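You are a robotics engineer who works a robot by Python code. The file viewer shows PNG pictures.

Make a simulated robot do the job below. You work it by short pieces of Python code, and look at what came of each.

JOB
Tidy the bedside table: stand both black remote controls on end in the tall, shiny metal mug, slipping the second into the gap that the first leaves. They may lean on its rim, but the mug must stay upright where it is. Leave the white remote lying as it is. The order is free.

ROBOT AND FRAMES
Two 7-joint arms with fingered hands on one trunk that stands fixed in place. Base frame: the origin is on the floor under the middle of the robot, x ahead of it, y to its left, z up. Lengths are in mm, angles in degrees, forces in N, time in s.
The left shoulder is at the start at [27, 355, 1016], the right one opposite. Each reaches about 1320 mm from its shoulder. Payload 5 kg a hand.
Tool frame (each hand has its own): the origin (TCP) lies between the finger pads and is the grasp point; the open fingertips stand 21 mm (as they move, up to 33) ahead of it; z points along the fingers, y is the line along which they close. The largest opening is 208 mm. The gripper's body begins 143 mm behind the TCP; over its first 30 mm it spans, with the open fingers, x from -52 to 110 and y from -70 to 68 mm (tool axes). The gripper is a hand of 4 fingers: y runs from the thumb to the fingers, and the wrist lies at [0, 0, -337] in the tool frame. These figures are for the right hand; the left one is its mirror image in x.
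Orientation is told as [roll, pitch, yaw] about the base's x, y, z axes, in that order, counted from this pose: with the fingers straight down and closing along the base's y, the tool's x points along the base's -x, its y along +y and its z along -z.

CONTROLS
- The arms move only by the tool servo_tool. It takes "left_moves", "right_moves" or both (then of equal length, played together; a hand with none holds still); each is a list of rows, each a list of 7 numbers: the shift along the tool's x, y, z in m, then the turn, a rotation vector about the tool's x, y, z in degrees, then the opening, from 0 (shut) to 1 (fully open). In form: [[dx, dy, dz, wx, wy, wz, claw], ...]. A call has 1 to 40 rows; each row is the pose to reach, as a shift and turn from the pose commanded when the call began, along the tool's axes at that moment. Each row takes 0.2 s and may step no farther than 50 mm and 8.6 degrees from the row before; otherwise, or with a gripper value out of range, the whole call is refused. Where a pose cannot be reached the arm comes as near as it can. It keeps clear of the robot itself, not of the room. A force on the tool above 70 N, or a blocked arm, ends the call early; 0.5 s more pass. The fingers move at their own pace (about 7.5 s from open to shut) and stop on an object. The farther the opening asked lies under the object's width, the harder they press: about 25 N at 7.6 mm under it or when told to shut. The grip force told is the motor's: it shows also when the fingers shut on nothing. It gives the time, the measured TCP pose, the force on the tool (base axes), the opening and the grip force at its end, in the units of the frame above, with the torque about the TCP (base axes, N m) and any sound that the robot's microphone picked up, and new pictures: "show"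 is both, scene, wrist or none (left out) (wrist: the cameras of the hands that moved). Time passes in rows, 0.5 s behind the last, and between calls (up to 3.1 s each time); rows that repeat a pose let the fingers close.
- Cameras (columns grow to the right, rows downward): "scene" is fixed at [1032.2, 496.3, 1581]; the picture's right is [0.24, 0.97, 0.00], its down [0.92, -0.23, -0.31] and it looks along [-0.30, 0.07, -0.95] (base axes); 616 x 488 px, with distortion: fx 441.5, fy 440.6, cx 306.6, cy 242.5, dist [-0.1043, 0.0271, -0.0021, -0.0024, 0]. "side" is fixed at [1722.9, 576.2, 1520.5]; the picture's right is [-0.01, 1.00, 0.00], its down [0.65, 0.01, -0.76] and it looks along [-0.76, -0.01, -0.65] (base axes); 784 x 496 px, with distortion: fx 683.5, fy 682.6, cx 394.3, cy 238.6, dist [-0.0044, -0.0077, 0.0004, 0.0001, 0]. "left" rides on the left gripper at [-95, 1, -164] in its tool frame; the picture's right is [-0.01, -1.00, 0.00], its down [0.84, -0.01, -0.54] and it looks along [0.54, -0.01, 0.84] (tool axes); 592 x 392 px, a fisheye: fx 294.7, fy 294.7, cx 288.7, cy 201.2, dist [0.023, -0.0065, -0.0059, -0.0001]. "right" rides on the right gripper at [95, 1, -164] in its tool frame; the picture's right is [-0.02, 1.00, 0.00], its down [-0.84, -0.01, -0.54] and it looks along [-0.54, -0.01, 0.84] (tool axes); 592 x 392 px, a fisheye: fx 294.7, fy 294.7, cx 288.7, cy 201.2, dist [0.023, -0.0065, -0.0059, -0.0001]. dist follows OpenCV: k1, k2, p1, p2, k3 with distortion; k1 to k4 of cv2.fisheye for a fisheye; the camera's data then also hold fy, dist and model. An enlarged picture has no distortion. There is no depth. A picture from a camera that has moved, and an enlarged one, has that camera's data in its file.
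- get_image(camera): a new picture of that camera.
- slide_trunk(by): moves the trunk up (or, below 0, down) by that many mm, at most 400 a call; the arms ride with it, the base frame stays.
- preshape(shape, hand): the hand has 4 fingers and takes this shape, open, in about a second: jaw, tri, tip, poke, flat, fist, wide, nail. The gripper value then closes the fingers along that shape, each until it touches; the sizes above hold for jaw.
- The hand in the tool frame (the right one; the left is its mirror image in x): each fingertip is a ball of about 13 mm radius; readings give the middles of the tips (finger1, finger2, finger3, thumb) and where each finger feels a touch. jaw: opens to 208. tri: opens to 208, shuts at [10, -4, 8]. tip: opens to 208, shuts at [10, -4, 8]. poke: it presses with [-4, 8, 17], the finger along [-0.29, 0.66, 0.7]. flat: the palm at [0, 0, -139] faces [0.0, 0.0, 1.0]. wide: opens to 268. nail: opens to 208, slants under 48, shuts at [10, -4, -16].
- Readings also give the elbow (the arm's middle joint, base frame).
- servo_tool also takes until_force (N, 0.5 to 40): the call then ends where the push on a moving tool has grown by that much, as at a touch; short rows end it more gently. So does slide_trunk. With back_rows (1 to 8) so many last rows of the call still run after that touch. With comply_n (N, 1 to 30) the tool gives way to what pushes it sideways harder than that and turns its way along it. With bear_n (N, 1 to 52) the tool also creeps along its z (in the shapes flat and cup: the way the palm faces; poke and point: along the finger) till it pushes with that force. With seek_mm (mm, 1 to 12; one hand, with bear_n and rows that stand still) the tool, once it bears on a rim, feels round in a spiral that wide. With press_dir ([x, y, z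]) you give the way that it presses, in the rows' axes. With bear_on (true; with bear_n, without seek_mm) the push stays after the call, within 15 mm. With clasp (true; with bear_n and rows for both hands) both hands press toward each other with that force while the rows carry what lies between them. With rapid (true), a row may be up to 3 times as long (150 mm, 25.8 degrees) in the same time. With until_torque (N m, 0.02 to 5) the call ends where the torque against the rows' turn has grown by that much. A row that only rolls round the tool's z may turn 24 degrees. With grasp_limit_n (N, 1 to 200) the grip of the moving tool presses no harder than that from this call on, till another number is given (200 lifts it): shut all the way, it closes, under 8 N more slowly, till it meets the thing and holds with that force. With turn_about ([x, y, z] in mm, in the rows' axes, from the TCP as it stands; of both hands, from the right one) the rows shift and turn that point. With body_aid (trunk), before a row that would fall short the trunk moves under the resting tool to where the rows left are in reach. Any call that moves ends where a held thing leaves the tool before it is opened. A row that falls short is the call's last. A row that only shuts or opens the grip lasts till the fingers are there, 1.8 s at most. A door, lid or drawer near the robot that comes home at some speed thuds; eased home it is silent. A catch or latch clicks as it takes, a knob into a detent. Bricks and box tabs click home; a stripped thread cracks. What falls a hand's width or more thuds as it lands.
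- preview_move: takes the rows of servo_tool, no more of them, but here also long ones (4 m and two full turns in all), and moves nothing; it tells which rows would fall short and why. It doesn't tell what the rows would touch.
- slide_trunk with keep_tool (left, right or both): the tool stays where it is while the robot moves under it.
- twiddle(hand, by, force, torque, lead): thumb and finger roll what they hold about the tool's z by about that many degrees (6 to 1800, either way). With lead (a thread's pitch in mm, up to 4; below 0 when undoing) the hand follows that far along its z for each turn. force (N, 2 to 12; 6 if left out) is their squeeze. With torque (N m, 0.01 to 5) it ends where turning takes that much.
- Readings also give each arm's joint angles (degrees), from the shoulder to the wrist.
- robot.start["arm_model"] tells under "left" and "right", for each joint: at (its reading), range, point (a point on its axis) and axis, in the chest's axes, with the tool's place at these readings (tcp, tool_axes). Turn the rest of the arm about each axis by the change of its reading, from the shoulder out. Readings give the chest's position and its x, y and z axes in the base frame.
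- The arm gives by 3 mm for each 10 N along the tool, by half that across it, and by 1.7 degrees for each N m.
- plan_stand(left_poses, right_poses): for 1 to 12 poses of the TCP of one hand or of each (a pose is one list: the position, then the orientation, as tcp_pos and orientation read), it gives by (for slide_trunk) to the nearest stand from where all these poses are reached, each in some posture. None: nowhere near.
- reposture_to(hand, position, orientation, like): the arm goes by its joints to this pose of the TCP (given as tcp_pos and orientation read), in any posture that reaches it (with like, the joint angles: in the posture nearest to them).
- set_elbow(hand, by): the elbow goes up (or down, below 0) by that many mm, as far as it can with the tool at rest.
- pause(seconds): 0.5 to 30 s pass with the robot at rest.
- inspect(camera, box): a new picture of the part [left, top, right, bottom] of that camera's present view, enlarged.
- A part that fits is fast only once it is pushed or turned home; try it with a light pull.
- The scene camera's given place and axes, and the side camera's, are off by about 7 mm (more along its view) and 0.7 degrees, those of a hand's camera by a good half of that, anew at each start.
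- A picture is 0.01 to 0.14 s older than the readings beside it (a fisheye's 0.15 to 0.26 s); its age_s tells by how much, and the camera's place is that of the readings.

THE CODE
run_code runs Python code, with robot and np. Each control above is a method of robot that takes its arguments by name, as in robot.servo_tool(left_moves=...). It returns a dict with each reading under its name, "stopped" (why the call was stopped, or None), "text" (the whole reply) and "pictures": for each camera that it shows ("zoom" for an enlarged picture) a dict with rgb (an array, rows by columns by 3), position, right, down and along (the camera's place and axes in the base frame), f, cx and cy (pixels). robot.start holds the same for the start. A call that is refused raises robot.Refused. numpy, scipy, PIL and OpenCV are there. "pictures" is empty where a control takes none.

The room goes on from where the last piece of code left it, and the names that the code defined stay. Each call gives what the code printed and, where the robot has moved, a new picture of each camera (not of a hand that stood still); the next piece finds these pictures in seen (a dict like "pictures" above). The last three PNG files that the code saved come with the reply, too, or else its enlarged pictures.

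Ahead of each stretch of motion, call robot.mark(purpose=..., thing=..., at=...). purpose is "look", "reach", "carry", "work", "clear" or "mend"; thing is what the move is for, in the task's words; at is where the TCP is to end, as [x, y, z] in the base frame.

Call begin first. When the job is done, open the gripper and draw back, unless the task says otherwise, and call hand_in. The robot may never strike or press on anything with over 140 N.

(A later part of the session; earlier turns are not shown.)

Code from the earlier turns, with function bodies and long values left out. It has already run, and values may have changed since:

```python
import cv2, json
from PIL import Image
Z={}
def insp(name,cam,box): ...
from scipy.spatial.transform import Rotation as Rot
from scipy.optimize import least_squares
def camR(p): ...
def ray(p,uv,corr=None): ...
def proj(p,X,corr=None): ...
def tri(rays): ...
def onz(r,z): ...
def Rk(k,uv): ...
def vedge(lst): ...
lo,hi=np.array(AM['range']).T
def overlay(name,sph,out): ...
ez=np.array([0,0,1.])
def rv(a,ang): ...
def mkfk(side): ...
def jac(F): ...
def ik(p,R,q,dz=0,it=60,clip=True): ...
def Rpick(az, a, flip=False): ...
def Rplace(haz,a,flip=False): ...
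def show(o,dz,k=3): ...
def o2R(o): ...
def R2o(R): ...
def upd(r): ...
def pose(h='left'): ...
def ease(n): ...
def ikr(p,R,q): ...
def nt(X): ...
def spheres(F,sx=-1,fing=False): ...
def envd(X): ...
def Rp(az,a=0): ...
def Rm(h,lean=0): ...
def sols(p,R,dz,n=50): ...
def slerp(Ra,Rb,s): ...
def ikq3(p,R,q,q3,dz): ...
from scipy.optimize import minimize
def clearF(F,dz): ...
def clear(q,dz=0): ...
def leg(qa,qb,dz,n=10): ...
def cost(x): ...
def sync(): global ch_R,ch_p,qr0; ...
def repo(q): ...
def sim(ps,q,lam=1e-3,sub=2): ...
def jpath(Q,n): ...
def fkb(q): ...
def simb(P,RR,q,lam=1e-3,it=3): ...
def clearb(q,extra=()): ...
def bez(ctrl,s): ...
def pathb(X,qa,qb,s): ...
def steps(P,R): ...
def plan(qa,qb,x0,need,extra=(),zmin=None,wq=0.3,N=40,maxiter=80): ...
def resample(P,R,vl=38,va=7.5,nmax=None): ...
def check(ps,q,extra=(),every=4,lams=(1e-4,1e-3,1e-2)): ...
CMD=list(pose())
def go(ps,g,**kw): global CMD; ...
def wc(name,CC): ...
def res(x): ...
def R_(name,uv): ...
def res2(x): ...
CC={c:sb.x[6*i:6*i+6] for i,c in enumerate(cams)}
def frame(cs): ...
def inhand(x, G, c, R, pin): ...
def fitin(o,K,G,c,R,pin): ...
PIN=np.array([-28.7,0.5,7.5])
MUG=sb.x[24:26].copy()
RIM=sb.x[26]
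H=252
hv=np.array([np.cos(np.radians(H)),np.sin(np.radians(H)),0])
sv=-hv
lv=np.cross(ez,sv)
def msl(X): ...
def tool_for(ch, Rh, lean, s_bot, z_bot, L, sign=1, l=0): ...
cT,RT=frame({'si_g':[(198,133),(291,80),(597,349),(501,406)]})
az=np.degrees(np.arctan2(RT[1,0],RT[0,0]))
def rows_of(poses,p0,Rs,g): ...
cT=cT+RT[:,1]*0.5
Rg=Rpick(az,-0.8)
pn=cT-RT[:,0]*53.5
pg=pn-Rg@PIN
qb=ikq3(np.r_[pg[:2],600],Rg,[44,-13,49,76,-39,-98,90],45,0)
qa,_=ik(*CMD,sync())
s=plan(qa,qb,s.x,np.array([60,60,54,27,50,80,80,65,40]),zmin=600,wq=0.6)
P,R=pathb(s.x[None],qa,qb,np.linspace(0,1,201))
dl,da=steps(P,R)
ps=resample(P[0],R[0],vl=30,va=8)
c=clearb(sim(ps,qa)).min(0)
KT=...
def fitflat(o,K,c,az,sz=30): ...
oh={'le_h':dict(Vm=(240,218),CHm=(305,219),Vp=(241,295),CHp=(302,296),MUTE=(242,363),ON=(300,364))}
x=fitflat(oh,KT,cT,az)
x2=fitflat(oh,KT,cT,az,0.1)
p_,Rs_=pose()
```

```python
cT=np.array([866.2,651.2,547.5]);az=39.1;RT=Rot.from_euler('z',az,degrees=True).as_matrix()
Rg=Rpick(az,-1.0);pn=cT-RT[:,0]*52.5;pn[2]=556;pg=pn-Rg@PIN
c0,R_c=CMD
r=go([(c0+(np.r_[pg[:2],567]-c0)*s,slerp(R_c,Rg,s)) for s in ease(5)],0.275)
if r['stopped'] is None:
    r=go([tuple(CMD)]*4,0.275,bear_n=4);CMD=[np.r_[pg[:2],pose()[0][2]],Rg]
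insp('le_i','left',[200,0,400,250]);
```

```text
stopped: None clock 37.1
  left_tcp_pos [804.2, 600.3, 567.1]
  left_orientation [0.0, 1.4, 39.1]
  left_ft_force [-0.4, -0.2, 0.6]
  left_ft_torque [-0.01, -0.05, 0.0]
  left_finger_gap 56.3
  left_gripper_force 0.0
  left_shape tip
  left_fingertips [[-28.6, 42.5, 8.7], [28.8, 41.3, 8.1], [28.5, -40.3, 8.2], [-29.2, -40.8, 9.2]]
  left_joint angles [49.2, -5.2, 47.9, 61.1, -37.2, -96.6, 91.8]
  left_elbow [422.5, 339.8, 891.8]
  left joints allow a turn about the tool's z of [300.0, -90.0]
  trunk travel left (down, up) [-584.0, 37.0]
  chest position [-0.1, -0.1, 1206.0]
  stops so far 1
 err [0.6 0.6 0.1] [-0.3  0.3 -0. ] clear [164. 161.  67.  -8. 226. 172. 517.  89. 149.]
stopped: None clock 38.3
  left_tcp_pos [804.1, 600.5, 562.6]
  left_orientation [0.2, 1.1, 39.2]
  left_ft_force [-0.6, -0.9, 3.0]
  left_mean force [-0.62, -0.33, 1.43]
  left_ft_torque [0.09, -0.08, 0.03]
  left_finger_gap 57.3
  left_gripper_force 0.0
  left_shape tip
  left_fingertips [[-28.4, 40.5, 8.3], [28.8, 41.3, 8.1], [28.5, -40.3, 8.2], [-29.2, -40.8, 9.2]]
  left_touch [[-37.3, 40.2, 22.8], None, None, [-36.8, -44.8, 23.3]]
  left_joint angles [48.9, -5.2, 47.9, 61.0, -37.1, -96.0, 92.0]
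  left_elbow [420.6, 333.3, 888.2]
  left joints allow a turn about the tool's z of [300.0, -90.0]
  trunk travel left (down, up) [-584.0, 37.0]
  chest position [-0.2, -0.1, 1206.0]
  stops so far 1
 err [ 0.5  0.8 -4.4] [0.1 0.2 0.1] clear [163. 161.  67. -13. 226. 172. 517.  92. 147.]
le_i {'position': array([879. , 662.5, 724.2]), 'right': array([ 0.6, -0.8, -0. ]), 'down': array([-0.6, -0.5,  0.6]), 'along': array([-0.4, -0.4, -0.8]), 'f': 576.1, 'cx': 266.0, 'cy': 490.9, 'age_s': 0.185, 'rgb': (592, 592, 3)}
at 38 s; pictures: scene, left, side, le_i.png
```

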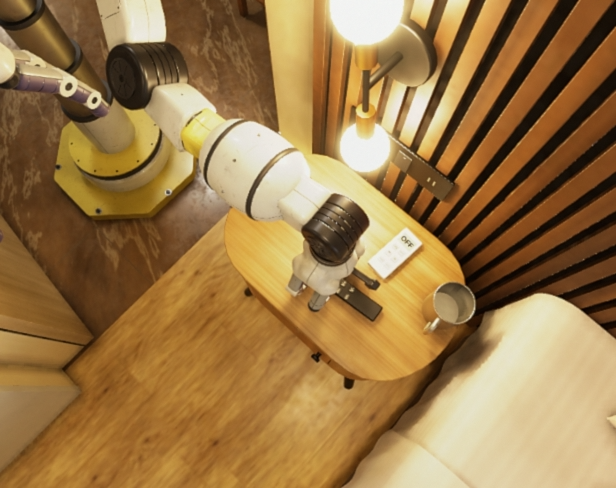

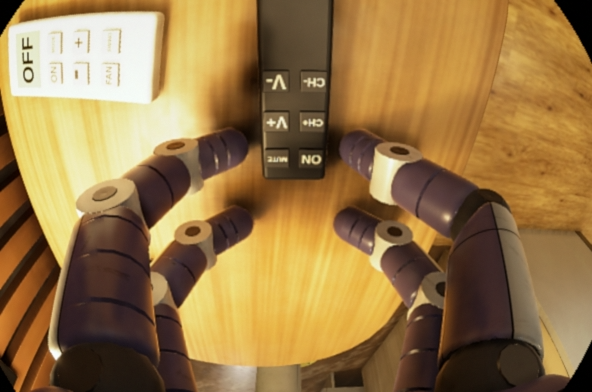

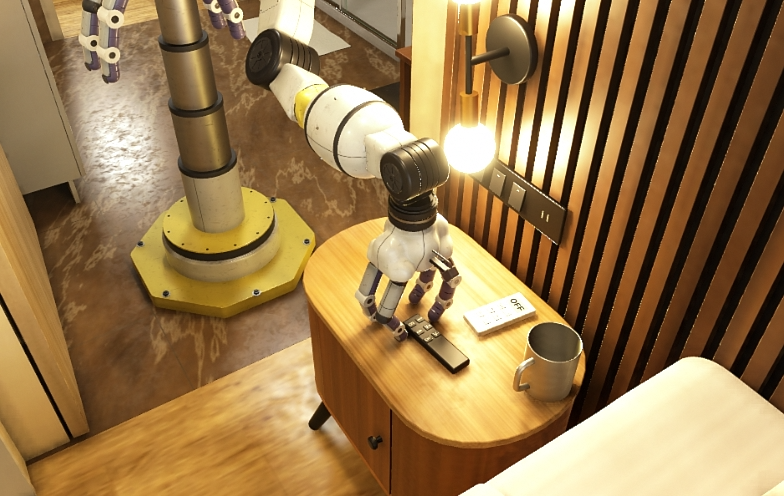

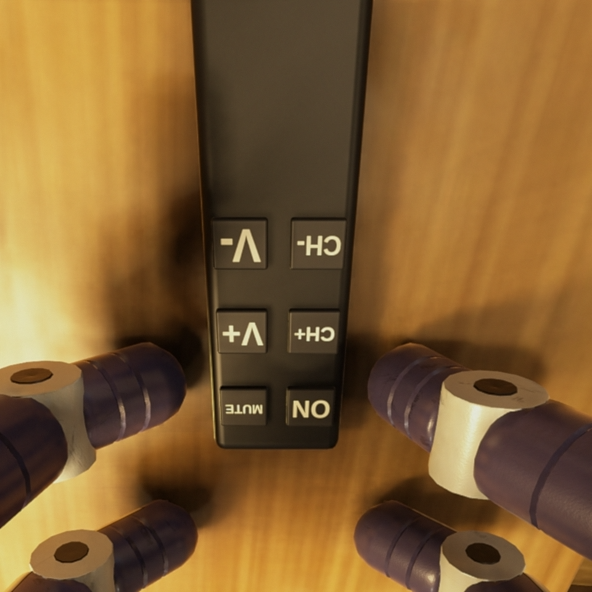

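```python
r=go([tuple(CMD)]*4,0.0,bear_n=4);CMD=[np.r_[pg[:2],pose()[0][2]-1],Rg]
GR=pose()
insp('le_j','left',[200,0,400,250]);
insp('si_j','side',[360,275,460,365]);
```

```text
stopped: None clock 41.9
  left_tcp_pos [803.8, 600.2, 561.8]
  left_orientation [-0.1, 0.8, 39.1]
  left_ft_force [1.7, -0.3, 4.4]
  left_mean force [0.8, -0.97, 3.27]
  left_ft_torque [-0.02, -0.27, -0.04]
  left_finger_gap 27.5
  left_gripper_force 24.5
  left_shape tip
  left_fingertips [[-29.1, 29.2, 6.6], [28.6, 10.1, 7.3], [28.6, -8.8, 7.0], [-28.9, -32.1, 6.6]]
  left_touch [[-30.2, 20.9, 7.0], None, None, [-31.3, -23.4, 9.3]]
  left_joint angles [48.7, -5.4, 48.1, 61.4, -36.8, -95.8, 91.6]
  left_elbow [418.2, 334.4, 891.9]
  left joints allow a turn about the tool's z of [300.0, -90.0]
  trunk travel left (down, up) [-584.0, 37.0]
  chest position [-0.2, -0.1, 1206.0]
  stops so far 1
 err [ 0.2  0.5 -0.8] [ 0.  -0.2  0. ] clear [164. 161.  68. -14. 226. 171. 517.  93. 147.]
le_j {'position': array([878.1, 661.8, 724.8]), 'right': array([ 0.6, -0.8,  0. ]), 'down': array([-0.6, -0.5,  0.6]), 'along': array([-0.4, -0.4, -0.8]), 'f': 576.1, 'cx': 266.0, 'cy': 490.9, 'age_s': 0.183, 'rgb': (592, 592, 3)}
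si_j {'position': array([1722.9,  576.2, 1520.5]), 'right': array([-0.,  1.,  0.]), 'down': array([ 0.6,  0. , -0.8]), 'along': array([-0.8, -0. , -0.6]), 'f': 3799.6, 'cx': 304.7, 'cy': -202.5, 'age_s': 0.032, 'rgb': (501, 784, 3)}
at 42 s; pictures: scene, left, side, le_j.png, si_j.png
```

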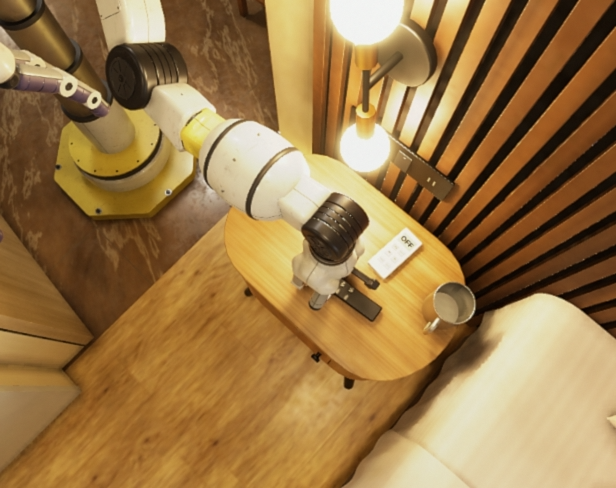

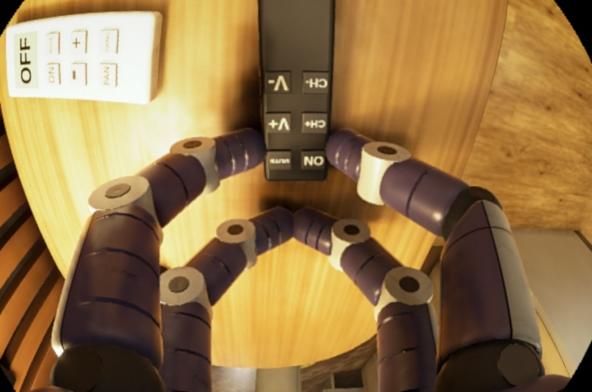

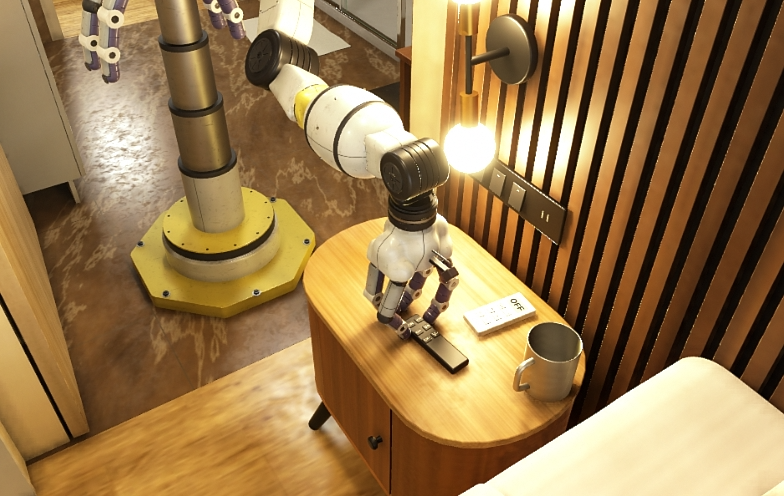

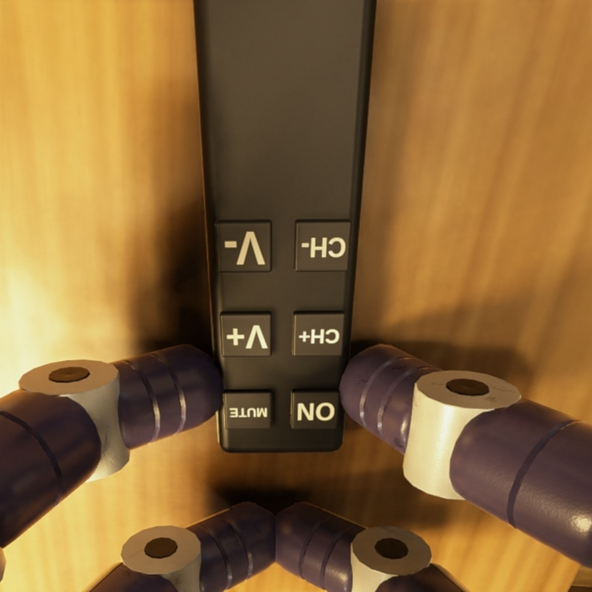

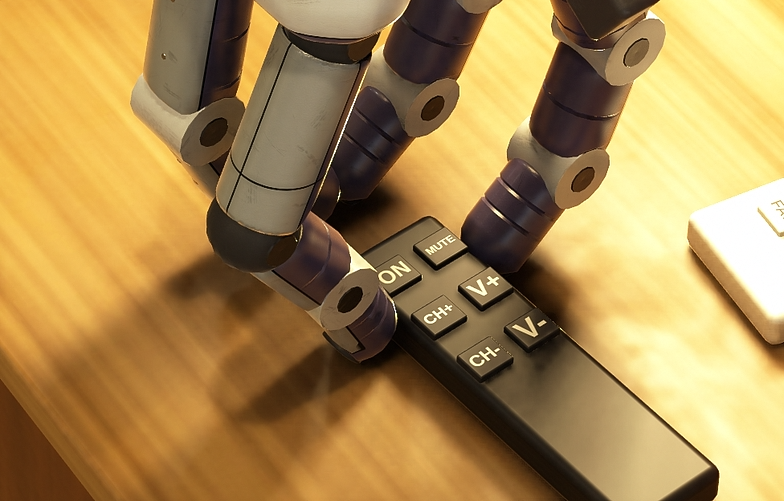

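```python
robot.mark(purpose='carry',thing='large black remote control',at=[956,866,702])
c0,R_c=CMD
r=go([(c0+ez*27*s,Rg) for s in ease(6)],0.0)
insp('le_k','left',[200,0,400,250]);
r=robot.pause(seconds=2);upd(r)
insp('le_l','left',[200,0,400,250]);
```

```text
stopped: None clock 43.5
  left_tcp_pos [803.4, 599.7, 587.7]
  left_orientation [0.1, 1.2, 39.0]
  left_ft_force [0.0, 0.6, -1.6]
  left_ft_torque [0.0, 0.12, 0.02]
  left_finger_gap 27.6
  left_gripper_force 25.2
  left_shape tip
  left_fingertips [[-29.1, 29.2, 6.6], [28.6, 10.1, 7.3], [28.6, -8.8, 7.0], [-28.9, -32.1, 6.6]]
  left_touch [[-29.7, 20.4, 7.9], None, None, [-29.0, -21.9, 6.8]]
  left_joint angles [49.6, -5.6, 47.5, 63.2, -37.6, -98.5, 91.2]
  left_elbow [422.7, 334.8, 895.4]
  left joints allow a turn about the tool's z of [310.0, -90.0]
  trunk travel left (down, up) [-584.0, 37.0]
  chest position [0.1, -0.0, 1205.9]
  stops so far 1
 err [-0.2  0.  -0.1] [-0.   0.2 -0.1] clear [162. 162.  68.  12. 233. 171. 512.  85. 159.]
le_k {'position': array([879.2, 662.4, 750.5]), 'right': array([ 0.6, -0.8, -0. ]), 'down': array([-0.6, -0.5,  0.6]), 'along': array([-0.4, -0.4, -0.8]), 'f': 576.1, 'cx': 266.0, 'cy': 490.9, 'age_s': 0.183, 'rgb': (592, 592, 3)}
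stopped: None clock 45.5
  left_tcp_pos [803.3, 599.8, 587.7]
  left_orientation [0.3, 1.3, 39.2]
  left_ft_force [0.1, 0.5, -1.1]
  left_mean force [-0.09, -0.1, -1.12]
  left_ft_torque [-0.07, 0.06, 0.02]
  left_finger_gap 27.6
  left_gripper_force 25.4
  left_shape tip
  left_fingertips [[-29.1, 29.2, 6.6], [28.6, 10.1, 7.3], [28.6, -8.8, 7.0], [-28.9, -32.1, 6.6]]
  left_touch [[-30.3, 20.2, 7.1], None, None, [-28.6, -22.0, 7.5]]
  left_joint angles [49.7, -5.6, 47.5, 63.1, -37.6, -98.5, 91.2]
  left_elbow [424.0, 332.0, 894.8]
  trunk travel left (down, up) [-584.0, 37.0]
  chest position [0.0, -0.0, 1205.9]
  stops so far 1
le_l {'position': array([879.2, 662.6, 750.4]), 'right': array([ 0.6, -0.8, -0. ]), 'down': array([-0.6, -0.5,  0.6]), 'along': array([-0.4, -0.4, -0.8]), 'f': 576.1, 'cx': 266.0, 'cy': 490.9, 'age_s': 0.182, 'rgb': (592, 592, 3)}
at 46 s; pictures: scene, left, side, le_k.png, le_l.png
```

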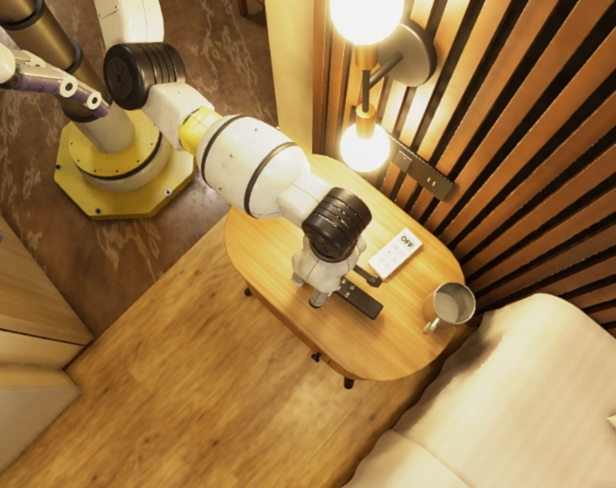

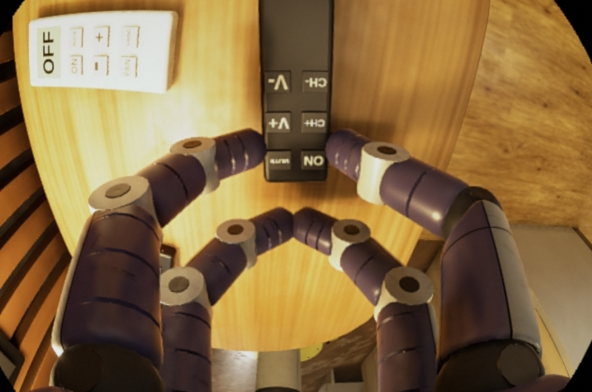

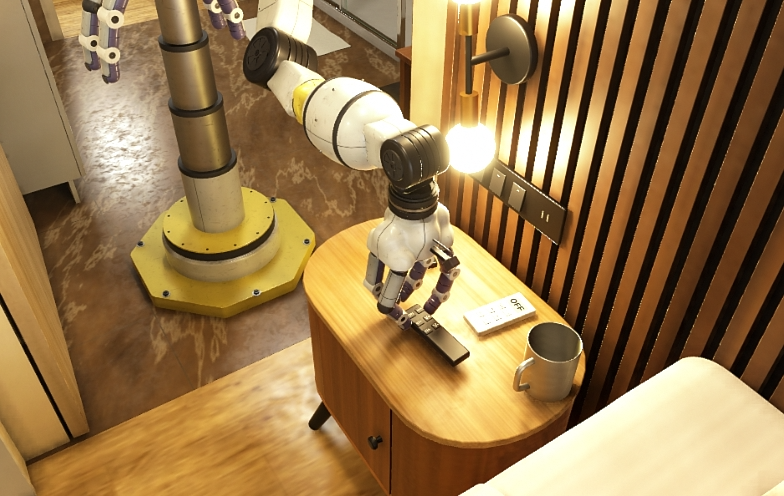

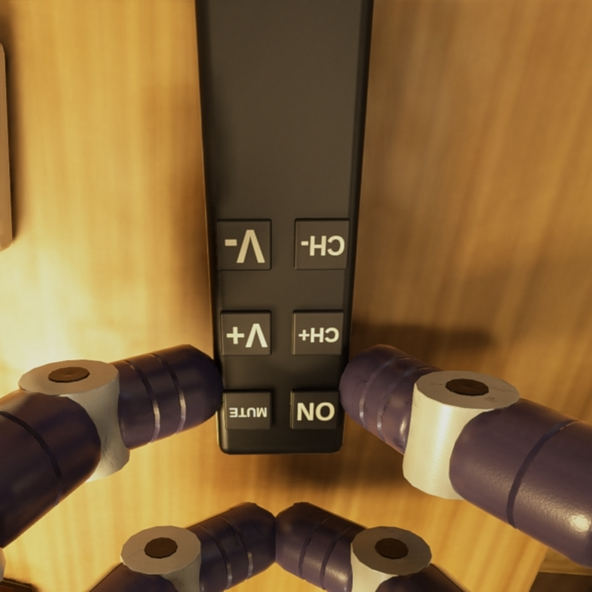

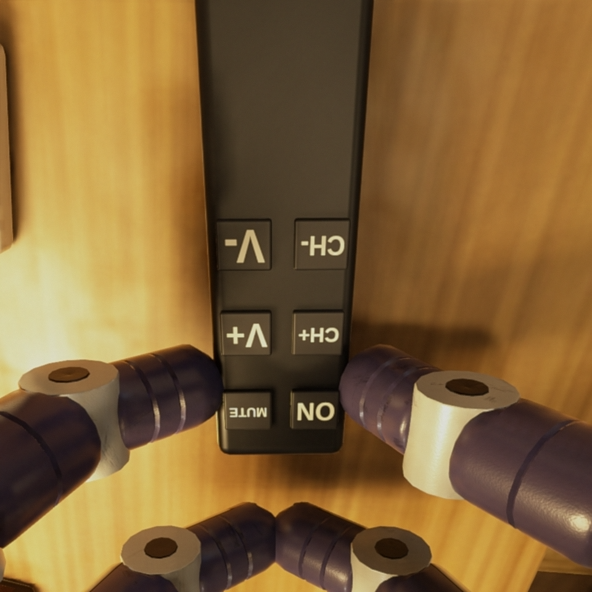

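```python
PIN=np.array([-29,-1.0,7.0])
ch,Rh=fitin({'le_l':dict(Vm=(244.5,245),CHm=(322,244.5),Vp=(246,333),CHp=(318,333.5),MUTE=(247.5,411),ON=(315.5,411))},KT,GR,cT,RT,PIN);print(ch,Rh*100)
np.set_printoptions(precision=0)
def setH(h):
    global H,hv,sv,lv
    H=h;hv=np.array([np.cos(np.radians(H)),np.sin(np.radians(H)),0]);sv=-hv;lv=np.cross(ez,sv)
for h in (242,246,250):
    setH(h);pf,Rf=tool_for(ch,Rh,8,12,543,147,-1)
    for q3 in (25,40):
        q=ikq3(pf,Rf,[48,-4,40,53,-105,-43,-11],q3,0);print(h,'tv',q,clearb(q[None])[0])
    c2=np.array([-29-44.5,0,14]);pf,Rf=tool_for(c2,Rh,-7,-14,562,111,-1)
    for q3 in (25,40):
        q=ikq3(pf,Rf,[48,-4,40,53,-105,-43,-11],q3,0);print(h,'small',q,clearb(q[None])[0],pf+Rf@[-110,0,-170])
```

```text
fit [ 0.5 -1.2 -0.3  0.3  2.  -0.1] 1.5455366366847516
[-80.1  -0.8  14.7] [[-100.     0.2   -2.2]
 [   0.2  100.     0.4]
 [   2.2    0.4 -100. ]]
242 tv [ 39.   4.  25.  46. -95. -40.  -2.] [ 74. 125.  69.  56.  20. 187. 602. 199.   1.]
242 tv [  43.   -1.   40.   46. -112.  -34.    0.] [ 74. 144.  83.  56.  20. 178. 562. 156.   1.]
242 small [  36.    2.   25.   41. -126.  -48.   26.] [103. 138. 141.   2.  69. 178. 580. 217.  -3.] [855. 669. 562.]
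242 small [  39.   -3.   40.   41. -145.  -44.   32.] [103. 154. 141.   2.  69. 170. 558. 183.  -3.] [855. 669. 562.]
246 tv [ 42.   5.  25.  41. -98. -45.   2.] [ 79. 125.  72.  56.  18. 189. 594. 175.   1.]
246 tv [  45.    0.   40.   41. -115.  -40.    5.] [ 79. 142.  85.  56.  18. 182. 561. 137.   1.]
246 small [  40.    2.   25.   33. -127.  -55.   28.] [112. 135. 138.   2.  65. 182. 571. 182.  -3.] [867. 663. 562.]
246 small [  43.   -1.   40.   33. -144.  -52.   32.] [112. 147. 147.   2.  65. 177. 558. 154.  -3.] [867. 663. 562.]
250 tv [  46.    5.   25.   34. -102.  -51.    7.] [ 80. 124.  74.  56.  16. 193. 589. 148.   1.]
250 tv [  49.    2.   40.   34. -118.  -46.    9.] [ 80. 137.  86.  56.  16. 188. 565. 118.   1.]
250 small [  48.    4.   25.   17. -128.  -63.   32.] [117. 128. 129.   2.  61. 192. 569. 133.  -3.] [880. 657. 562.]
250 small [  49.    3.   40.   17. -144.  -62.   34.] [117. 133. 134.   2.  61. 190. 562. 120.  -3.] [880. 657. 562.]
at 46 s; pictures: none, as the robot has not moved
```

```python
setH(244)
ph,Rhv=tool_for(ch,Rh,8,12,RIM+22,147,-1)
qa,_=ik(*CMD,sync());qb=ikq3(ph,Rhv,[48,-4,40,53,-105,-43,-11],35,0)
ex=[(ch+Rh[:,0]*k,22) for k in(58,20,-20)]
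s=plan(qa,qb,[qa+(qb-qa)*k for k in(.25,.5,.75)],np.array([60,60,60,25,50,80,80,65,26]),extra=ex,wq=0.15)
P,R=pathb(s.x[None],qa,qb,np.linspace(0,1,201));dl,da=steps(P,R);print(s.fun,dl.sum(),da.sum())
ps=resample(P[0],R[0],vl=22,va=6);check(ps,qa,ex,every=2)
print(np.array([p+R_o@(ch+Rh[:,0]*73.5) for p,R_o in ps])[::2].T)
```

```text
937.8160588313696 415.6727103766642 232.85854838821538
lam 0.0001 end [ 41.   0.  28.  61. -84. -43. -23.] min [ 76.  76.  56.   3.  48. 139. 500.  87.  15.] maxstep 9.467582899258137
1 [816. 616. 594.] [ 48.  -6.  47.  66. -37. -95.  91.] [158. 164.  65.  12. 158. 168. 509.  92.  77.]
3 [842. 645. 613.] [ 46.  -8.  44.  72. -36. -87.  90.] [151. 169.  56.  30. 122. 162. 503. 111.  47.]
5 [864. 666. 636.] [ 42. -10.  41.  77. -37. -79.  89.] [150. 176.  59.  46. 100. 155. 500. 104.  46.]
7 [878. 677. 656.] [ 38. -11.  37.  82. -38. -70.  89.] [152. 182.  61.  59. 108. 148. 501.  99.  72.]
9 [883. 684. 669.] [ 32. -12.  32.  84. -42. -60.  89.] [151. 186.  64.  64. 129. 142. 512. 111.  82.]
11 [881. 690. 676.] [ 28. -11.  28.  85. -47. -52.  91.] [148. 189.  67.  64. 148. 140. 527. 137.  91.]
13 [877. 696. 681.] [ 23. -10.  25.  85. -55. -45.  93.] [145. 189.  70.  63. 161. 140. 529. 169.  96.]
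15 [873. 701. 685.] [ 20.  -8.  21.  84. -63. -40.  95.] [145. 187.  74.  53. 168. 142. 537. 200.  98.]
17 [871. 705. 689.] [ 18.  -6.  18.  82. -72. -37.  97.] [149. 176.  78.  43. 170. 147. 551. 228. 100.]
19 [871. 710. 694.] [ 16.  -3.  15.  80. -81. -36.  99.] [156. 149.  81.  37. 167. 153. 567. 253.  90.]
21 [874. 714. 699.] [ 15.   0.  12.  78. -87. -36.  98.] [147. 123.  84.  36. 160. 161. 584. 272.  79.]
23 [878. 720. 706.] [ 15.   3.  10.  76. -92. -37.  94.] [132. 101.  86.  43. 149. 167. 598. 285.  68.]
25 [885. 729. 716.] [ 16.   5.   8.  73. -96. -38.  88.] [122.  85.  87.  47. 133. 172. 609. 290.  59.]
27 [894. 742. 730.] [ 17.   6.   8.  71. -99. -38.  80.] [119.  77.  87.  55. 114. 176. 615. 288.  51.]
29 [904. 758. 749.] [  20.    6.    9.   70. -100.  -39.   68.] [121.  79.  87.  63.  91. 177. 616. 277.  43.]
31 [914. 777. 772.] [  23.    5.   11.   68. -100.  -40.   55.] [110.  93.  81.  82.  69. 177. 611. 256.  54.]
33 [924. 799. 796.] [ 27.   4.  15.  67. -98. -40.  38.] [ 98. 117.  74. 109.  54. 176. 603. 229.  38.]
35 [934. 820. 816.] [ 31.   2.  19.  66. -95. -41.  20.] [ 90. 138.  76. 121.  49. 175. 595. 198.  26.]
37 [944. 837. 828.] [ 36.   0.  24.  65. -90. -42.   1.] [ 85. 143.  85. 123.  49. 174. 581. 172.  25.]
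39 [955. 854. 828.] [ 40.   0.  27.  63. -86. -42. -16.] [ 80. 144.  78. 118.  50. 177. 568. 161.  20.]
41 [959. 863. 824.] [ 41.   1.  28.  61. -84. -43. -23.] [ 76. 142.  70. 113.  50. 179. 568. 162.  15.]
lam 0.001 end [ 41.   1.  28.  61. -84. -43. -23.] min [ 76.  76.  56.   3.  48. 139. 500.  87.  15.] maxstep 9.46671005970346
lam 0.01 end [ 41.   1.  28.  61. -84. -43. -23.] min [ 76.  76.  56.   3.  48. 139. 500.  87.  15.] maxstep 9.460143515346994
[[ 927.  949.  973.  988.  994.  994.  991.  989.  989.  990.  994.  999. 1005. 1012. 1018. 1021. 1019. 1010.  995.  976.  958.]
 [ 702.  727.  747.  750.  740.  721.  700.  679.  658.  641.  630.  626.  632.  649.  676.  712.  752.  789.  816.  835.  852.]
 [ 575.  611.  663.  713.  752.  775.  785.  785.  777.  763.  745.  724.  703.  685.  673.  669.  672.  678.  680.  678.  671.]]
at 46 s; pictures: none, as the robot has not moved
```

```python
def plan(qa,qb,x0,need,extra=(),zmin=None,wq=0.3,N=40,maxiter=100,wa=1.5,q4min=24):
    s=np.linspace(0,1,N+1);ca=clearb(qa[None],extra)[0];cb_=clearb(qb[None],extra)[0];ss=s[2::2,None]
    nd=np.tile(np.array(need,float),(len(ss),1))
    for j in (3,8): nd[:,j]=np.minimum(nd[:,j],np.minimum(ca[j]+120*ss[:,0],cb_[j]+120*(1-ss[:,0])))
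    def cb(X):
        P,R=pathb(X,qa,qb,s);Q=simb(P[:,1:],R[:,1:],qa,it=2);B=len(X)
        dl,da=steps(P,R);c=clearb(Q[:,1::2].reshape(-1,7),extra).reshape(B,-1,9)
        J=dl.sum(1)+wa*da.sum(1)+0.1*(np.maximum(0,nd-c)**2).sum((1,2))+wq*((Q[:,-1]-qb)**2).sum(1)
        J+=0.5*(np.maximum(0,lo+np.array([8,6,8,q4min,10,5,10])-Q)**2+np.maximum(0,Q-hi+8)**2).sum((1,2))+0.1*(np.diff(Q,axis=1)**2).sum((1,2))
        if zmin:J+=0.1*(np.maximum(0,zmin-P[...,2])**2).sum(1)
        return J
    def fg(x):
        X=np.vstack([x,x+0.01*np.eye(len(x))]);J=cb(X);return J[0],(J[1:]-J[0])/0.01
    return minimize(fg,np.array(x0,float).ravel(),jac=True,method='L-BFGS-B',options=dict(maxiter=maxiter))
s=plan(qa,qb,[qa+(qb-qa)*k for k in(.25,.5,.75)],[60,60,60,25,50,80,80,60,26],extra=ex,wq=0.05,wa=3,q4min=32)
P,R=pathb(s.x[None],qa,qb,np.linspace(0,1,201));dl,da=steps(P,R);print(s.fun,dl.sum(),da.sum())
ps=resample(P[0],R[0],vl=22,va=6);check(ps,qa,ex,every=2)
print(np.array([p+R_o@(ch+Rh[:,0]*73.5) for p,R_o in ps])[::2].T)
Qd=sim(ps+[(ph-ez*d,Rhv) for d in (40,80,126)],qa);print(Qd[-1],clearb(Qd[-1:]))
```

```text
1231.5123288267953 413.69842181967516 207.41776420516788
lam 0.0001 end [ 38.   8.  14.  61. -72. -51. -21.] min [ 76. 112.  44.   0.  49. 137. 445.  81.  15.] maxstep 9.734705958994212
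0 [804. 602. 587.] [ 49.  -6.  47.  64. -38. -97.  92.] [163. 164.  73.   0. 177. 169. 508.  88.  92.]
2 [808. 610. 589.] [ 46.  -9.  43.  69. -43. -92.  96.] [167. 173.  81.   5. 169. 159. 492. 101.  80.]
4 [813. 615. 600.] [ 41. -12.  37.  73. -49. -86. 100.] [177. 183.  96.   6. 165. 147. 482.  85.  78.]
6 [817. 617. 615.] [ 37. -14.  30.  75. -56. -81. 103.] [190. 190. 115.  12. 165. 140. 478.  82.  86.]
8 [819. 623. 629.] [ 34. -14.  24.  75. -63. -78. 105.] [195. 192. 114.  18. 167. 137. 455.  96. 102.]
10 [820. 633. 642.] [ 31. -12.  19.  73. -69. -76. 104.] [191. 190. 103.  26. 167. 139. 446. 117. 116.]
12 [822. 646. 655.] [ 30. -10.  15.  70. -75. -75. 102.] [182. 186.  95.  33. 164. 143. 446. 139. 122.]
14 [825. 661. 668.] [ 29.  -8.  11.  67. -80. -75.  99.] [175. 180.  92.  32. 157. 148. 453. 159. 119.]
16 [830. 677. 683.] [ 29.  -5.   8.  63. -85. -75.  95.] [171. 172.  94.  36. 146. 154. 465. 178. 111.]
18 [837. 694. 698.] [ 29.  -2.   6.  60. -89. -75.  90.] [168. 161. 104.  45. 133. 160. 480. 193. 100.]
20 [846. 710. 715.] [ 30.   0.   3.  56. -92. -75.  84.] [158. 151. 120.  52. 118. 167. 497. 206.  86.]
22 [858. 728. 734.] [ 31.   2.   2.  53. -95. -74.  77.] [143. 141. 141.  64. 101. 173. 516. 216.  70.]
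24 [872. 745. 754.] [ 33.   4.   0.  50. -97. -73.  68.] [132. 132. 138.  81.  84. 179. 535. 221.  54.]
26 [890. 764. 776.] [ 34.   6.   0.  49. -98. -72.  58.] [123. 125. 126.  93.  67. 184. 553. 219.  36.]
28 [909. 786. 800.] [ 36.   7.   1.  49. -97. -69.  44.] [116. 120. 116. 118.  55. 188. 568. 209.  26.]
30 [928. 809. 819.] [ 38.   7.   4.  51. -93. -64.  27.] [107. 118. 100. 123.  49. 190. 582. 194.  25.]
32 [943. 832. 829.] [ 38.   7.   8.  55. -86. -59.   8.] [ 97. 118.  79. 122.  49. 191. 597. 181.  25.]
34 [954. 853. 827.] [ 39.   8.  12.  59. -77. -53. -11.] [ 86. 115.  57. 117.  50. 192. 617. 179.  19.]
36 [959. 863. 824.] [ 38.   8.  14.  61. -72. -51. -21.] [ 76. 112.  44. 113.  50. 194. 627. 183.  15.]
lam 0.001 end [ 38.   8.  14.  61. -72. -51. -21.] min [ 76. 112.  44.   0.  49. 137. 445.  81.  15.] maxstep 9.734085554751571
lam 0.01 end [ 38.   8.  14.  61. -72. -51. -21.] min [ 76. 112.  44.   0.  49. 137. 445.  81.  15.] maxstep 9.73164698284596
[[ 923.  924.  928.  934.  943.  953.  963.  973.  982.  990.  997. 1002. 1006. 1007. 1004.  995.  981.  964.  955.]
 [ 700.  712.  713.  702.  688.  676.  669.  667.  671.  680.  694.  714.  739.  767.  795.  818.  833.  847.  856.]
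 [ 572.  596.  632.  668.  694.  708.  713.  712.  706.  698.  690.  682.  676.  675.  678.  681.  679.  673.  669.]]
[ 39.  10.   9.  44. -81. -49.   0.] [[ 76. 104.  52.  56.  19. 198. 638. 225.   1.]]
at 46 s; pictures: none, as the robot has not moved
```

```python
s=plan(qa,qb,s.x,[60,60,62,25,50,80,80,60,26],extra=ex,wq=0.25,wa=3,q4min=32)
P,R=pathb(s.x[None],qa,qb,np.linspace(0,1,201));dl,da=steps(P,R);print(s.fun,dl.sum(),da.sum())
ps=resample(P[0],R[0],vl=24,va=6.4);check(ps,qa,ex,every=4,lams=(1e-3,))
c=clearb(sim(ps,qa),ex).min(0)
assert c[2]>50 and c[3]>-2 and c[7]>45 and c[8]>12 and len(ps)<=40
np.set_printoptions(precision=1)
r=go(ps,0.0)
insp('le_m','left',[200,0,400,250])
insp('si_m','side',[480,235,640,405]);
insp('sc_m','scene',[400,260,520,370]);
```

```text
1267.4956652563153 423.18177413893596 224.8676474762552
1 [815. 610. 584.] [ 47.  -7.  46.  67. -36. -94.  89.] [163. 167.  64.   3. 163. 165. 506. 102.  86.]
5 [849. 635. 600.] [ 37. -13.  39.  81. -34. -75.  83.] [164. 186.  70.   8. 130. 144. 496. 111.  82.]
9 [853. 647. 632.] [ 26. -15.  30.  88. -43. -55.  85.] [163. 200.  82.  22. 156. 124. 510. 144. 116.]
13 [850. 673. 655.] [ 19. -13.  23.  85. -65. -41.  94.] [156. 199.  94.  29. 177. 123. 510. 201. 121.]
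17 [862. 701. 682.] [ 18.  -6.  17.  78. -85. -39.  99.] [160. 178.  94.  26. 163. 146. 539. 241. 104.]
21 [886. 731. 715.] [ 20.  -0.  13.  72. -96. -42.  90.] [164. 131.  96.  53. 124. 162. 567. 254.  61.]
25 [910. 764. 756.] [  24.    2.   13.   67. -100.  -43.   69.] [134. 123.  98.  84.  78. 170. 580. 240.  46.]
29 [927. 800. 798.] [ 30.   1.  18.  65. -99. -43.  40.] [109. 141.  86. 123.  51. 172. 581. 205.  48.]
33 [941. 832. 826.] [ 37.  -1.  25.  64. -93. -43.   3.] [ 91. 149.  87. 121.  52. 172. 570. 165.  24.]
37 [959. 863. 824.] [ 42.  -0.  30.  61. -86. -41. -24.] [ 76. 146.  73. 113.  50. 177. 560. 158.  15.]
lam 0.001 end [ 42.  -0.  30.  61. -86. -41. -24.] min [ 76. 121.  58.   1.  49. 120. 496.  90.  15.] maxstep 9.429153528889497
stopped: None clock 53.6
  left_tcp_pos [958.6, 864.4, 824.4]
  left_orientation [1.7, 80.6, -114.7]
  left_ft_force [0.5, -0.1, -1.2]
  left_ft_torque [0.01, 0.01, -0.03]
  left_finger_gap 27.0
  left_gripper_force 25.2
  left_shape tip
  left_fingertips [[-28.7, 30.2, 8.4], [28.6, 10.1, 7.3], [28.6, -8.8, 7.0], [-28.8, -29.8, 6.9]]
  left_touch [[-30.0, 21.3, 8.7], None, None, [-28.9, -20.9, 6.5]]
  left_joint angles [38.3, 7.8, 14.4, 61.2, -71.9, -50.6, -21.1]
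  left_elbow [360.9, 435.3, 832.2]
  left joints allow a turn about the tool's z of [160.0, -190.0]
  trunk travel left (down, up) [-584.0, 37.0]
  chest position [-0.1, 0.1, 1206.3]
  stops so far 1
 err [-0.7  1.1  0.8] [-0.3 -0.3 -0.1] clear [ 75. 113.  44. 182. 120. 193. 626. 183. 127.]
le_m {'position': array([880.8, 703.7, 757.2]), 'right': array([-0.9,  0.4, -0. ]), 'down': array([-0.2, -0.3,  0.9]), 'along': array([0.4, 0.8, 0.4]), 'f': 576.1, 'cx': 266.0, 'cy': 490.9, 'age_s': 0.195, 'rgb': (592, 592, 3)}
si_m {'position': array([1722.9,  576.2, 1520.5]), 'right': array([-0.,  1.,  0.]), 'down': array([ 0.6,  0. , -0.8]), 'along': array([-0.8, -0. , -0.6]), 'f': 2010.8, 'cx': -95.9, 'cy': 10.7, 'age_s': 0.044, 'rgb': (501, 784, 3)}
sc_m {'position': array([1032.2,  496.3, 1581. ]), 'right': array([0.2, 1. , 0. ]), 'down': array([ 0.9, -0.2, -0.3]), 'along': array([-0.3,  0.1, -1. ]), 'f': 1867.6, 'cx': -360.0, 'cy': -74.8, 'age_s': 0.029, 'rgb': (488, 616, 3)}
at 54 s; pictures: scene, left, side, le_m.png, si_m.png, sc_m.png
```

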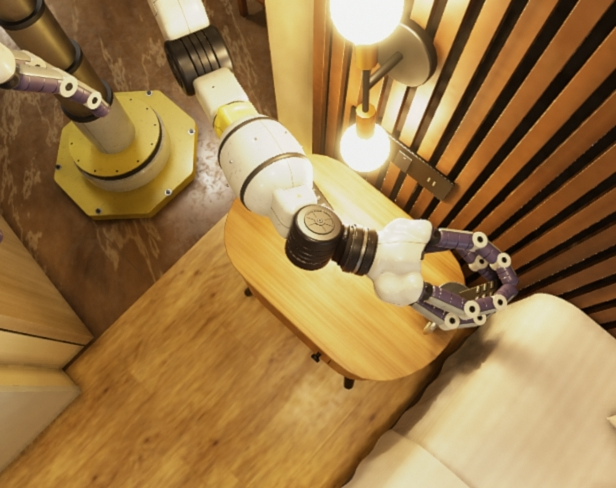

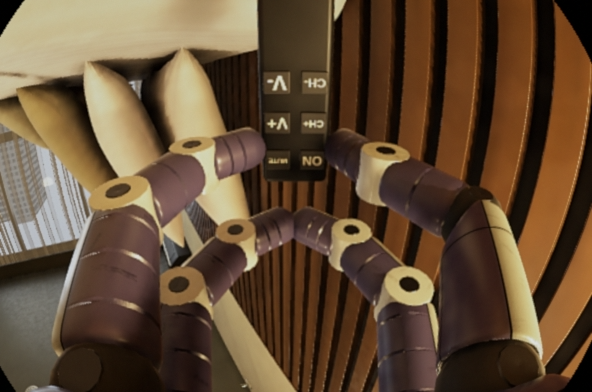

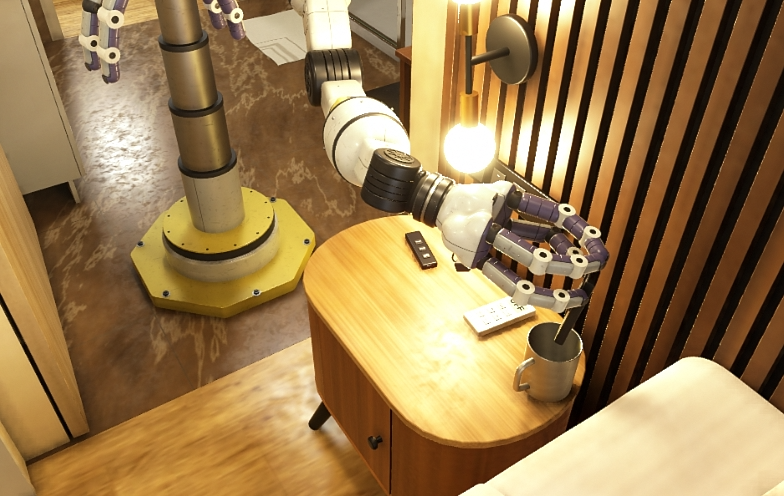

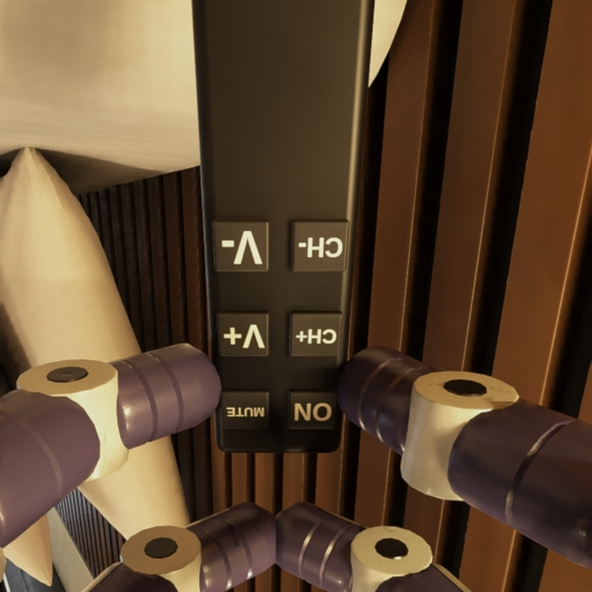

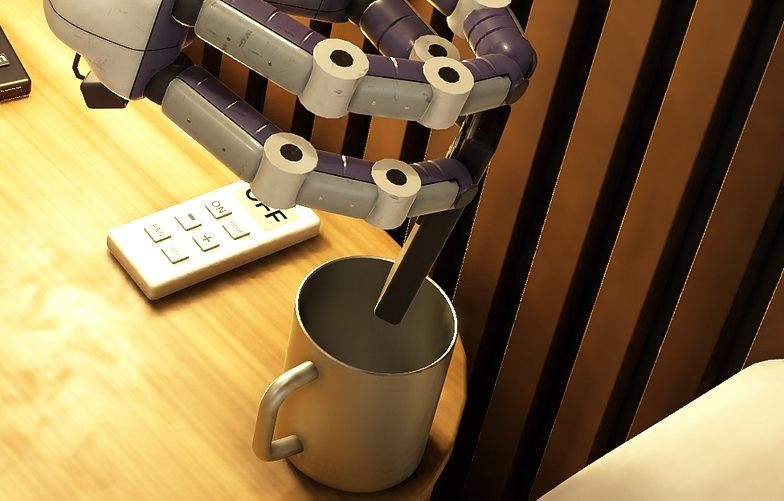

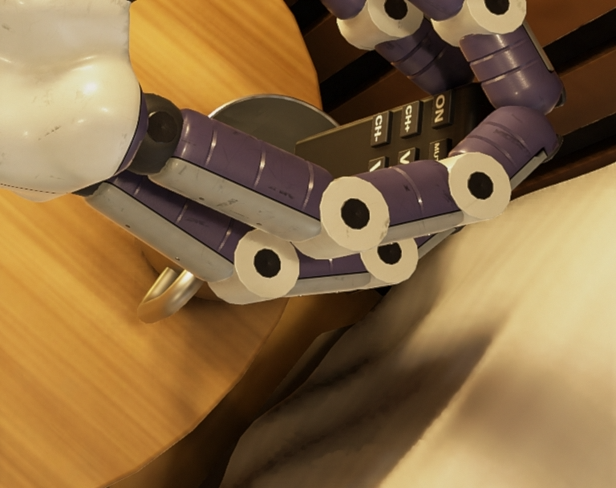

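```python
ch,Rh=fitin({'le_m':dict(Vm=(241.5,246),CHm=(319,245.5),Vp=(243,335),CHp=(315.5,335),MUTE=(245,411),ON=(312.5,411.5))},KT,GR,cT,RT,PIN)
def box(c,R,d): return np.array([c+R@(np.array(d)/2*[i,j,k]) for i in(-1,1) for j in(-1,1) for k in(-1,1)])
def draw(name,boxes,out):
    p=Z[name];im=p['rgb'].copy();c=wc(name,CC)
    for B in boxes:
        uv=proj(p,B,c)
        for i in range(8):
            for b in(1,2,4):
                if i<i^b: cv2.line(im,tuple(np.round(uv[i]).astype(int).tolist()),tuple(np.round(uv[i^b]).astype(int).tolist()),(0,255,0),1)
    an=np.linspace(0,6.283,40)
    for uv in proj(p,np.c_[MUG[0]+45*np.cos(an),MUG[1]+45*np.sin(an),an*0+RIM],c): cv2.circle(im,tuple(np.round(uv).astype(int).tolist()),1,(255,0,0),-1)
    Image.fromarray(im).save(out)
p_,Rs_=pose();B=box(p_+Rs_@ch,Rs_@Rh,[147,40,15.5]);print(np.array([msl(b) for b in B]))
Z['ri_m']=robot.inspect(camera='right',box=[310,240,420,350])['pictures']['zoom']
draw('si_m',[B],'o1.png');draw('sc_m',[B],'o2.png');draw('ri_m',[B],'o3.png')
```

```text
fit [-0.   0.3 -0.6  0.3  0.5 -0.1] 0.61172412325538
[[ 40.9  19.5 813.6]
 [ 25.7  19.6 816.2]
 [ 40.9 -20.5 813.9]
 [ 25.6 -20.4 816.5]
 [ 16.2  18.6 668.7]
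 [  0.9  18.7 671.3]
 [ 16.1 -21.4 669. ]
 [  0.8 -21.3 671.6]]
at 54 s; pictures: o1.png, o2.png, o3.png
```

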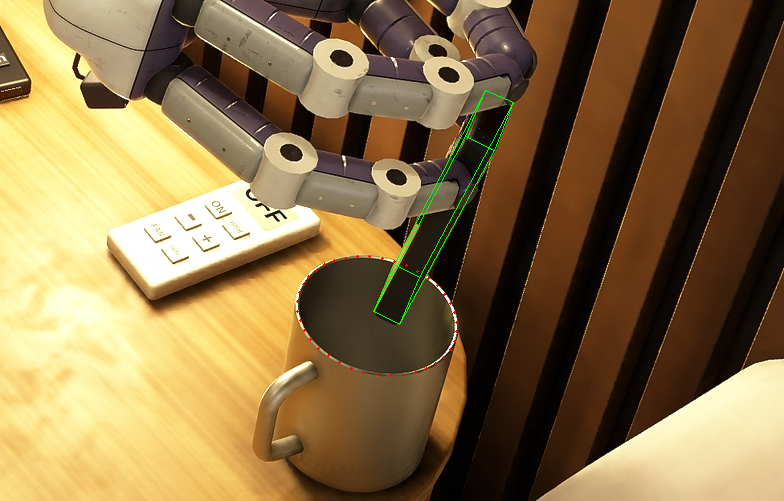

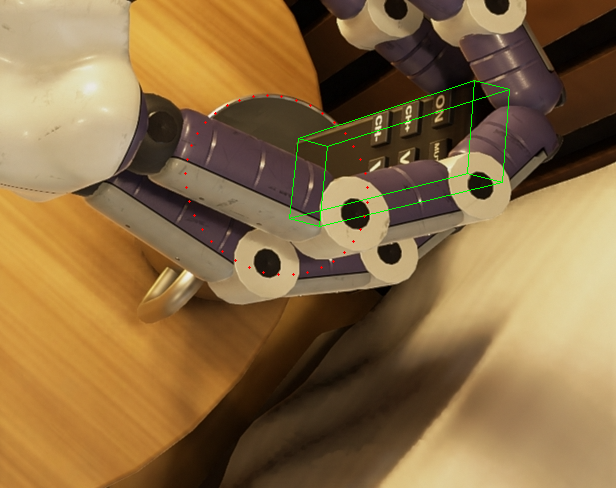

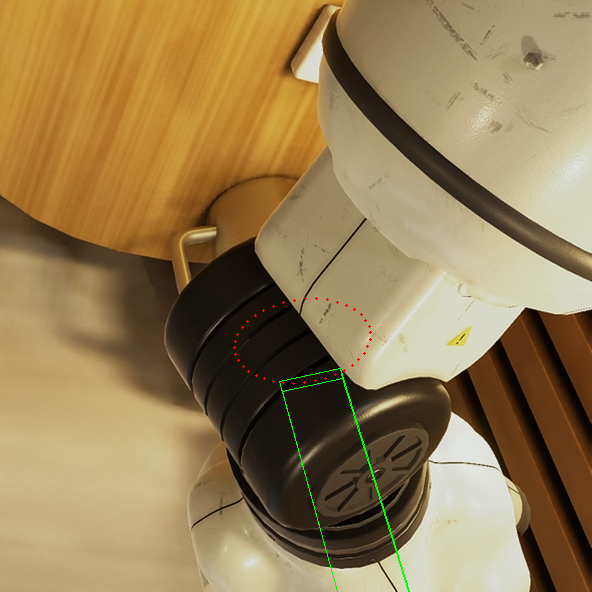

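```python
c0,R_c=CMD;c1=c0+sv*2.5+lv*1.0-ez*117
print(clearb(sim([(c0+(c1-c0)*s,R_c) for s in ease(11)],sync())).min(0))
robot.mark(purpose='carry',thing='large black remote control',at=(c1-ez*7).round().tolist())
r=go([(c0+(c1-c0)*s,R_c) for s in ease(11)],0.0)
if r['stopped'] is None and abs(r['left_ft_force'][2]+1.1)<2:
    r=go([(c1-ez*d,R_c) for d in np.arange(0.8,13,0.8)],0.0,until_force=2.0)
p_,Rs_=pose();B=box(p_+Rs_@ch,Rs_@Rh,[147,40,15.5]);print(np.array([msl(b) for b in B]))
insp('le_n','left',[200,0,400,250])
insp('si_n','side',[480,255,640,415]);
insp('sc_n','scene',[400,260,520,370]);
```

```text
[ 74.2 104.5  43.8  65.1  20.6 193.2 625.5 183.8  10.2]
stopped: None clock 56.1
  left_tcp_pos [957.7, 865.4, 706.6]
  left_orientation [-1.2, 80.9, -117.3]
  left_ft_force [0.1, 0.4, -1.9]
  left_ft_torque [0.03, -0.04, 0.02]
  left_finger_gap 26.8
  left_gripper_force 24.9
  left_shape tip
  left_fingertips [[-28.8, 30.6, 8.2], [28.6, 10.1, 7.3], [28.6, -8.8, 7.0], [-29.0, -30.4, 7.0]]
  left_touch [[-30.0, 21.1, 8.3], None, None, [-29.2, -20.1, 7.5]]
  left_joint angles [38.8, 10.4, 9.4, 44.9, -80.4, -49.6, -1.0]
  left_elbow [364.0, 450.3, 839.3]
  left joints allow a turn about the tool's z of [170.0, -170.0]
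  trunk travel left (down, up) [-584.0, 37.0]
  chest position [0.0, -0.0, 1206.3]
  stops so far 1
 err [-1.8 -0.6  0. ] [0.2 0.  0.1] clear [ 74. 104.  49.  64.  21. 199. 640. 227.  10.]
stopped: stopped in row 8 (left hand): the force on the tool changed by as much as was asked; the commanded pose now lies on the row's line, as far along as the tool got clock 58.3
  left_tcp_pos [960.3, 866.1, 703.3]
  left_orientation [-1.3, 80.7, -117.3]
  left_ft_force [-0.6, -0.5, 0.9]
  left_ft_torque [-0.01, 0.02, -0.03]
  left_finger_gap 26.8
  left_gripper_force 25.0
  left_shape tip
  left_fingertips [[-28.8, 30.6, 8.2], [28.6, 10.1, 7.3], [28.6, -8.8, 7.0], [-29.0, -30.4, 7.0]]
  left_touch [[-30.1, 21.2, 7.6], None, None, [-28.9, -20.6, 7.1]]
  left_joint angles [38.9, 10.5, 9.3, 44.3, -80.4, -49.5, -0.6]
  left_elbow [364.4, 455.4, 841.9]
  left joints allow a turn about the tool's z of [170.0, -170.0]
  trunk travel left (down, up) [-585.0, 36.0]
  chest position [-0.1, -0.0, 1206.3]
  stops so far 1
  stopped in row 8 (left hand) the force on the tool changed by as much as was asked; the commanded pose now lies on the row's line, as far along as the tool got
 err [0.8 0.1 9.5] [0.  0.1 0.2] clear [ 73. 103.  48.  61.  19. 199. 641. 226.   5.]
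[[ 43.1  18.9 692.7]
 [ 27.8  18.9 695.3]
 [ 43.3 -21.1 692.6]
 [ 28.  -21.1 695.2]
 [ 18.6  19.2 547.8]
 [  3.3  19.1 550.4]
 [ 18.8 -20.8 547.7]
 [  3.5 -20.9 550.3]]
le_n {'position': array([882. , 706.8, 635.5]), 'right': array([-0.9,  0.4, -0. ]), 'down': array([-0.2, -0.4,  0.9]), 'along': array([0.4, 0.8, 0.4]), 'f': 576.1, 'cx': 266.0, 'cy': 490.9, 'age_s': 0.179, 'rgb': (592, 592, 3)}
si_n {'position': array([1722.9,  576.2, 1520.5]), 'right': array([-0.,  1.,  0.]), 'down': array([ 0.6,  0. , -0.8]), 'along': array([-0.8, -0. , -0.6]), 'f': 2136.9, 'cx': -126.5, 'cy': -51.4, 'age_s': 0.028, 'rgb': (501, 784, 3)}
sc_n {'position': array([1032.2,  496.3, 1581. ]), 'right': array([0.2, 1. , 0. ]), 'down': array([ 0.9, -0.2, -0.3]), 'along': array([-0.3,  0.1, -1. ]), 'f': 1867.6, 'cx': -360.0, 'cy': -74.8, 'age_s': 0.047, 'rgb': (488, 616, 3)}
at 58 s; pictures: scene, left, side, le_n.png, si_n.png, sc_n.png
```

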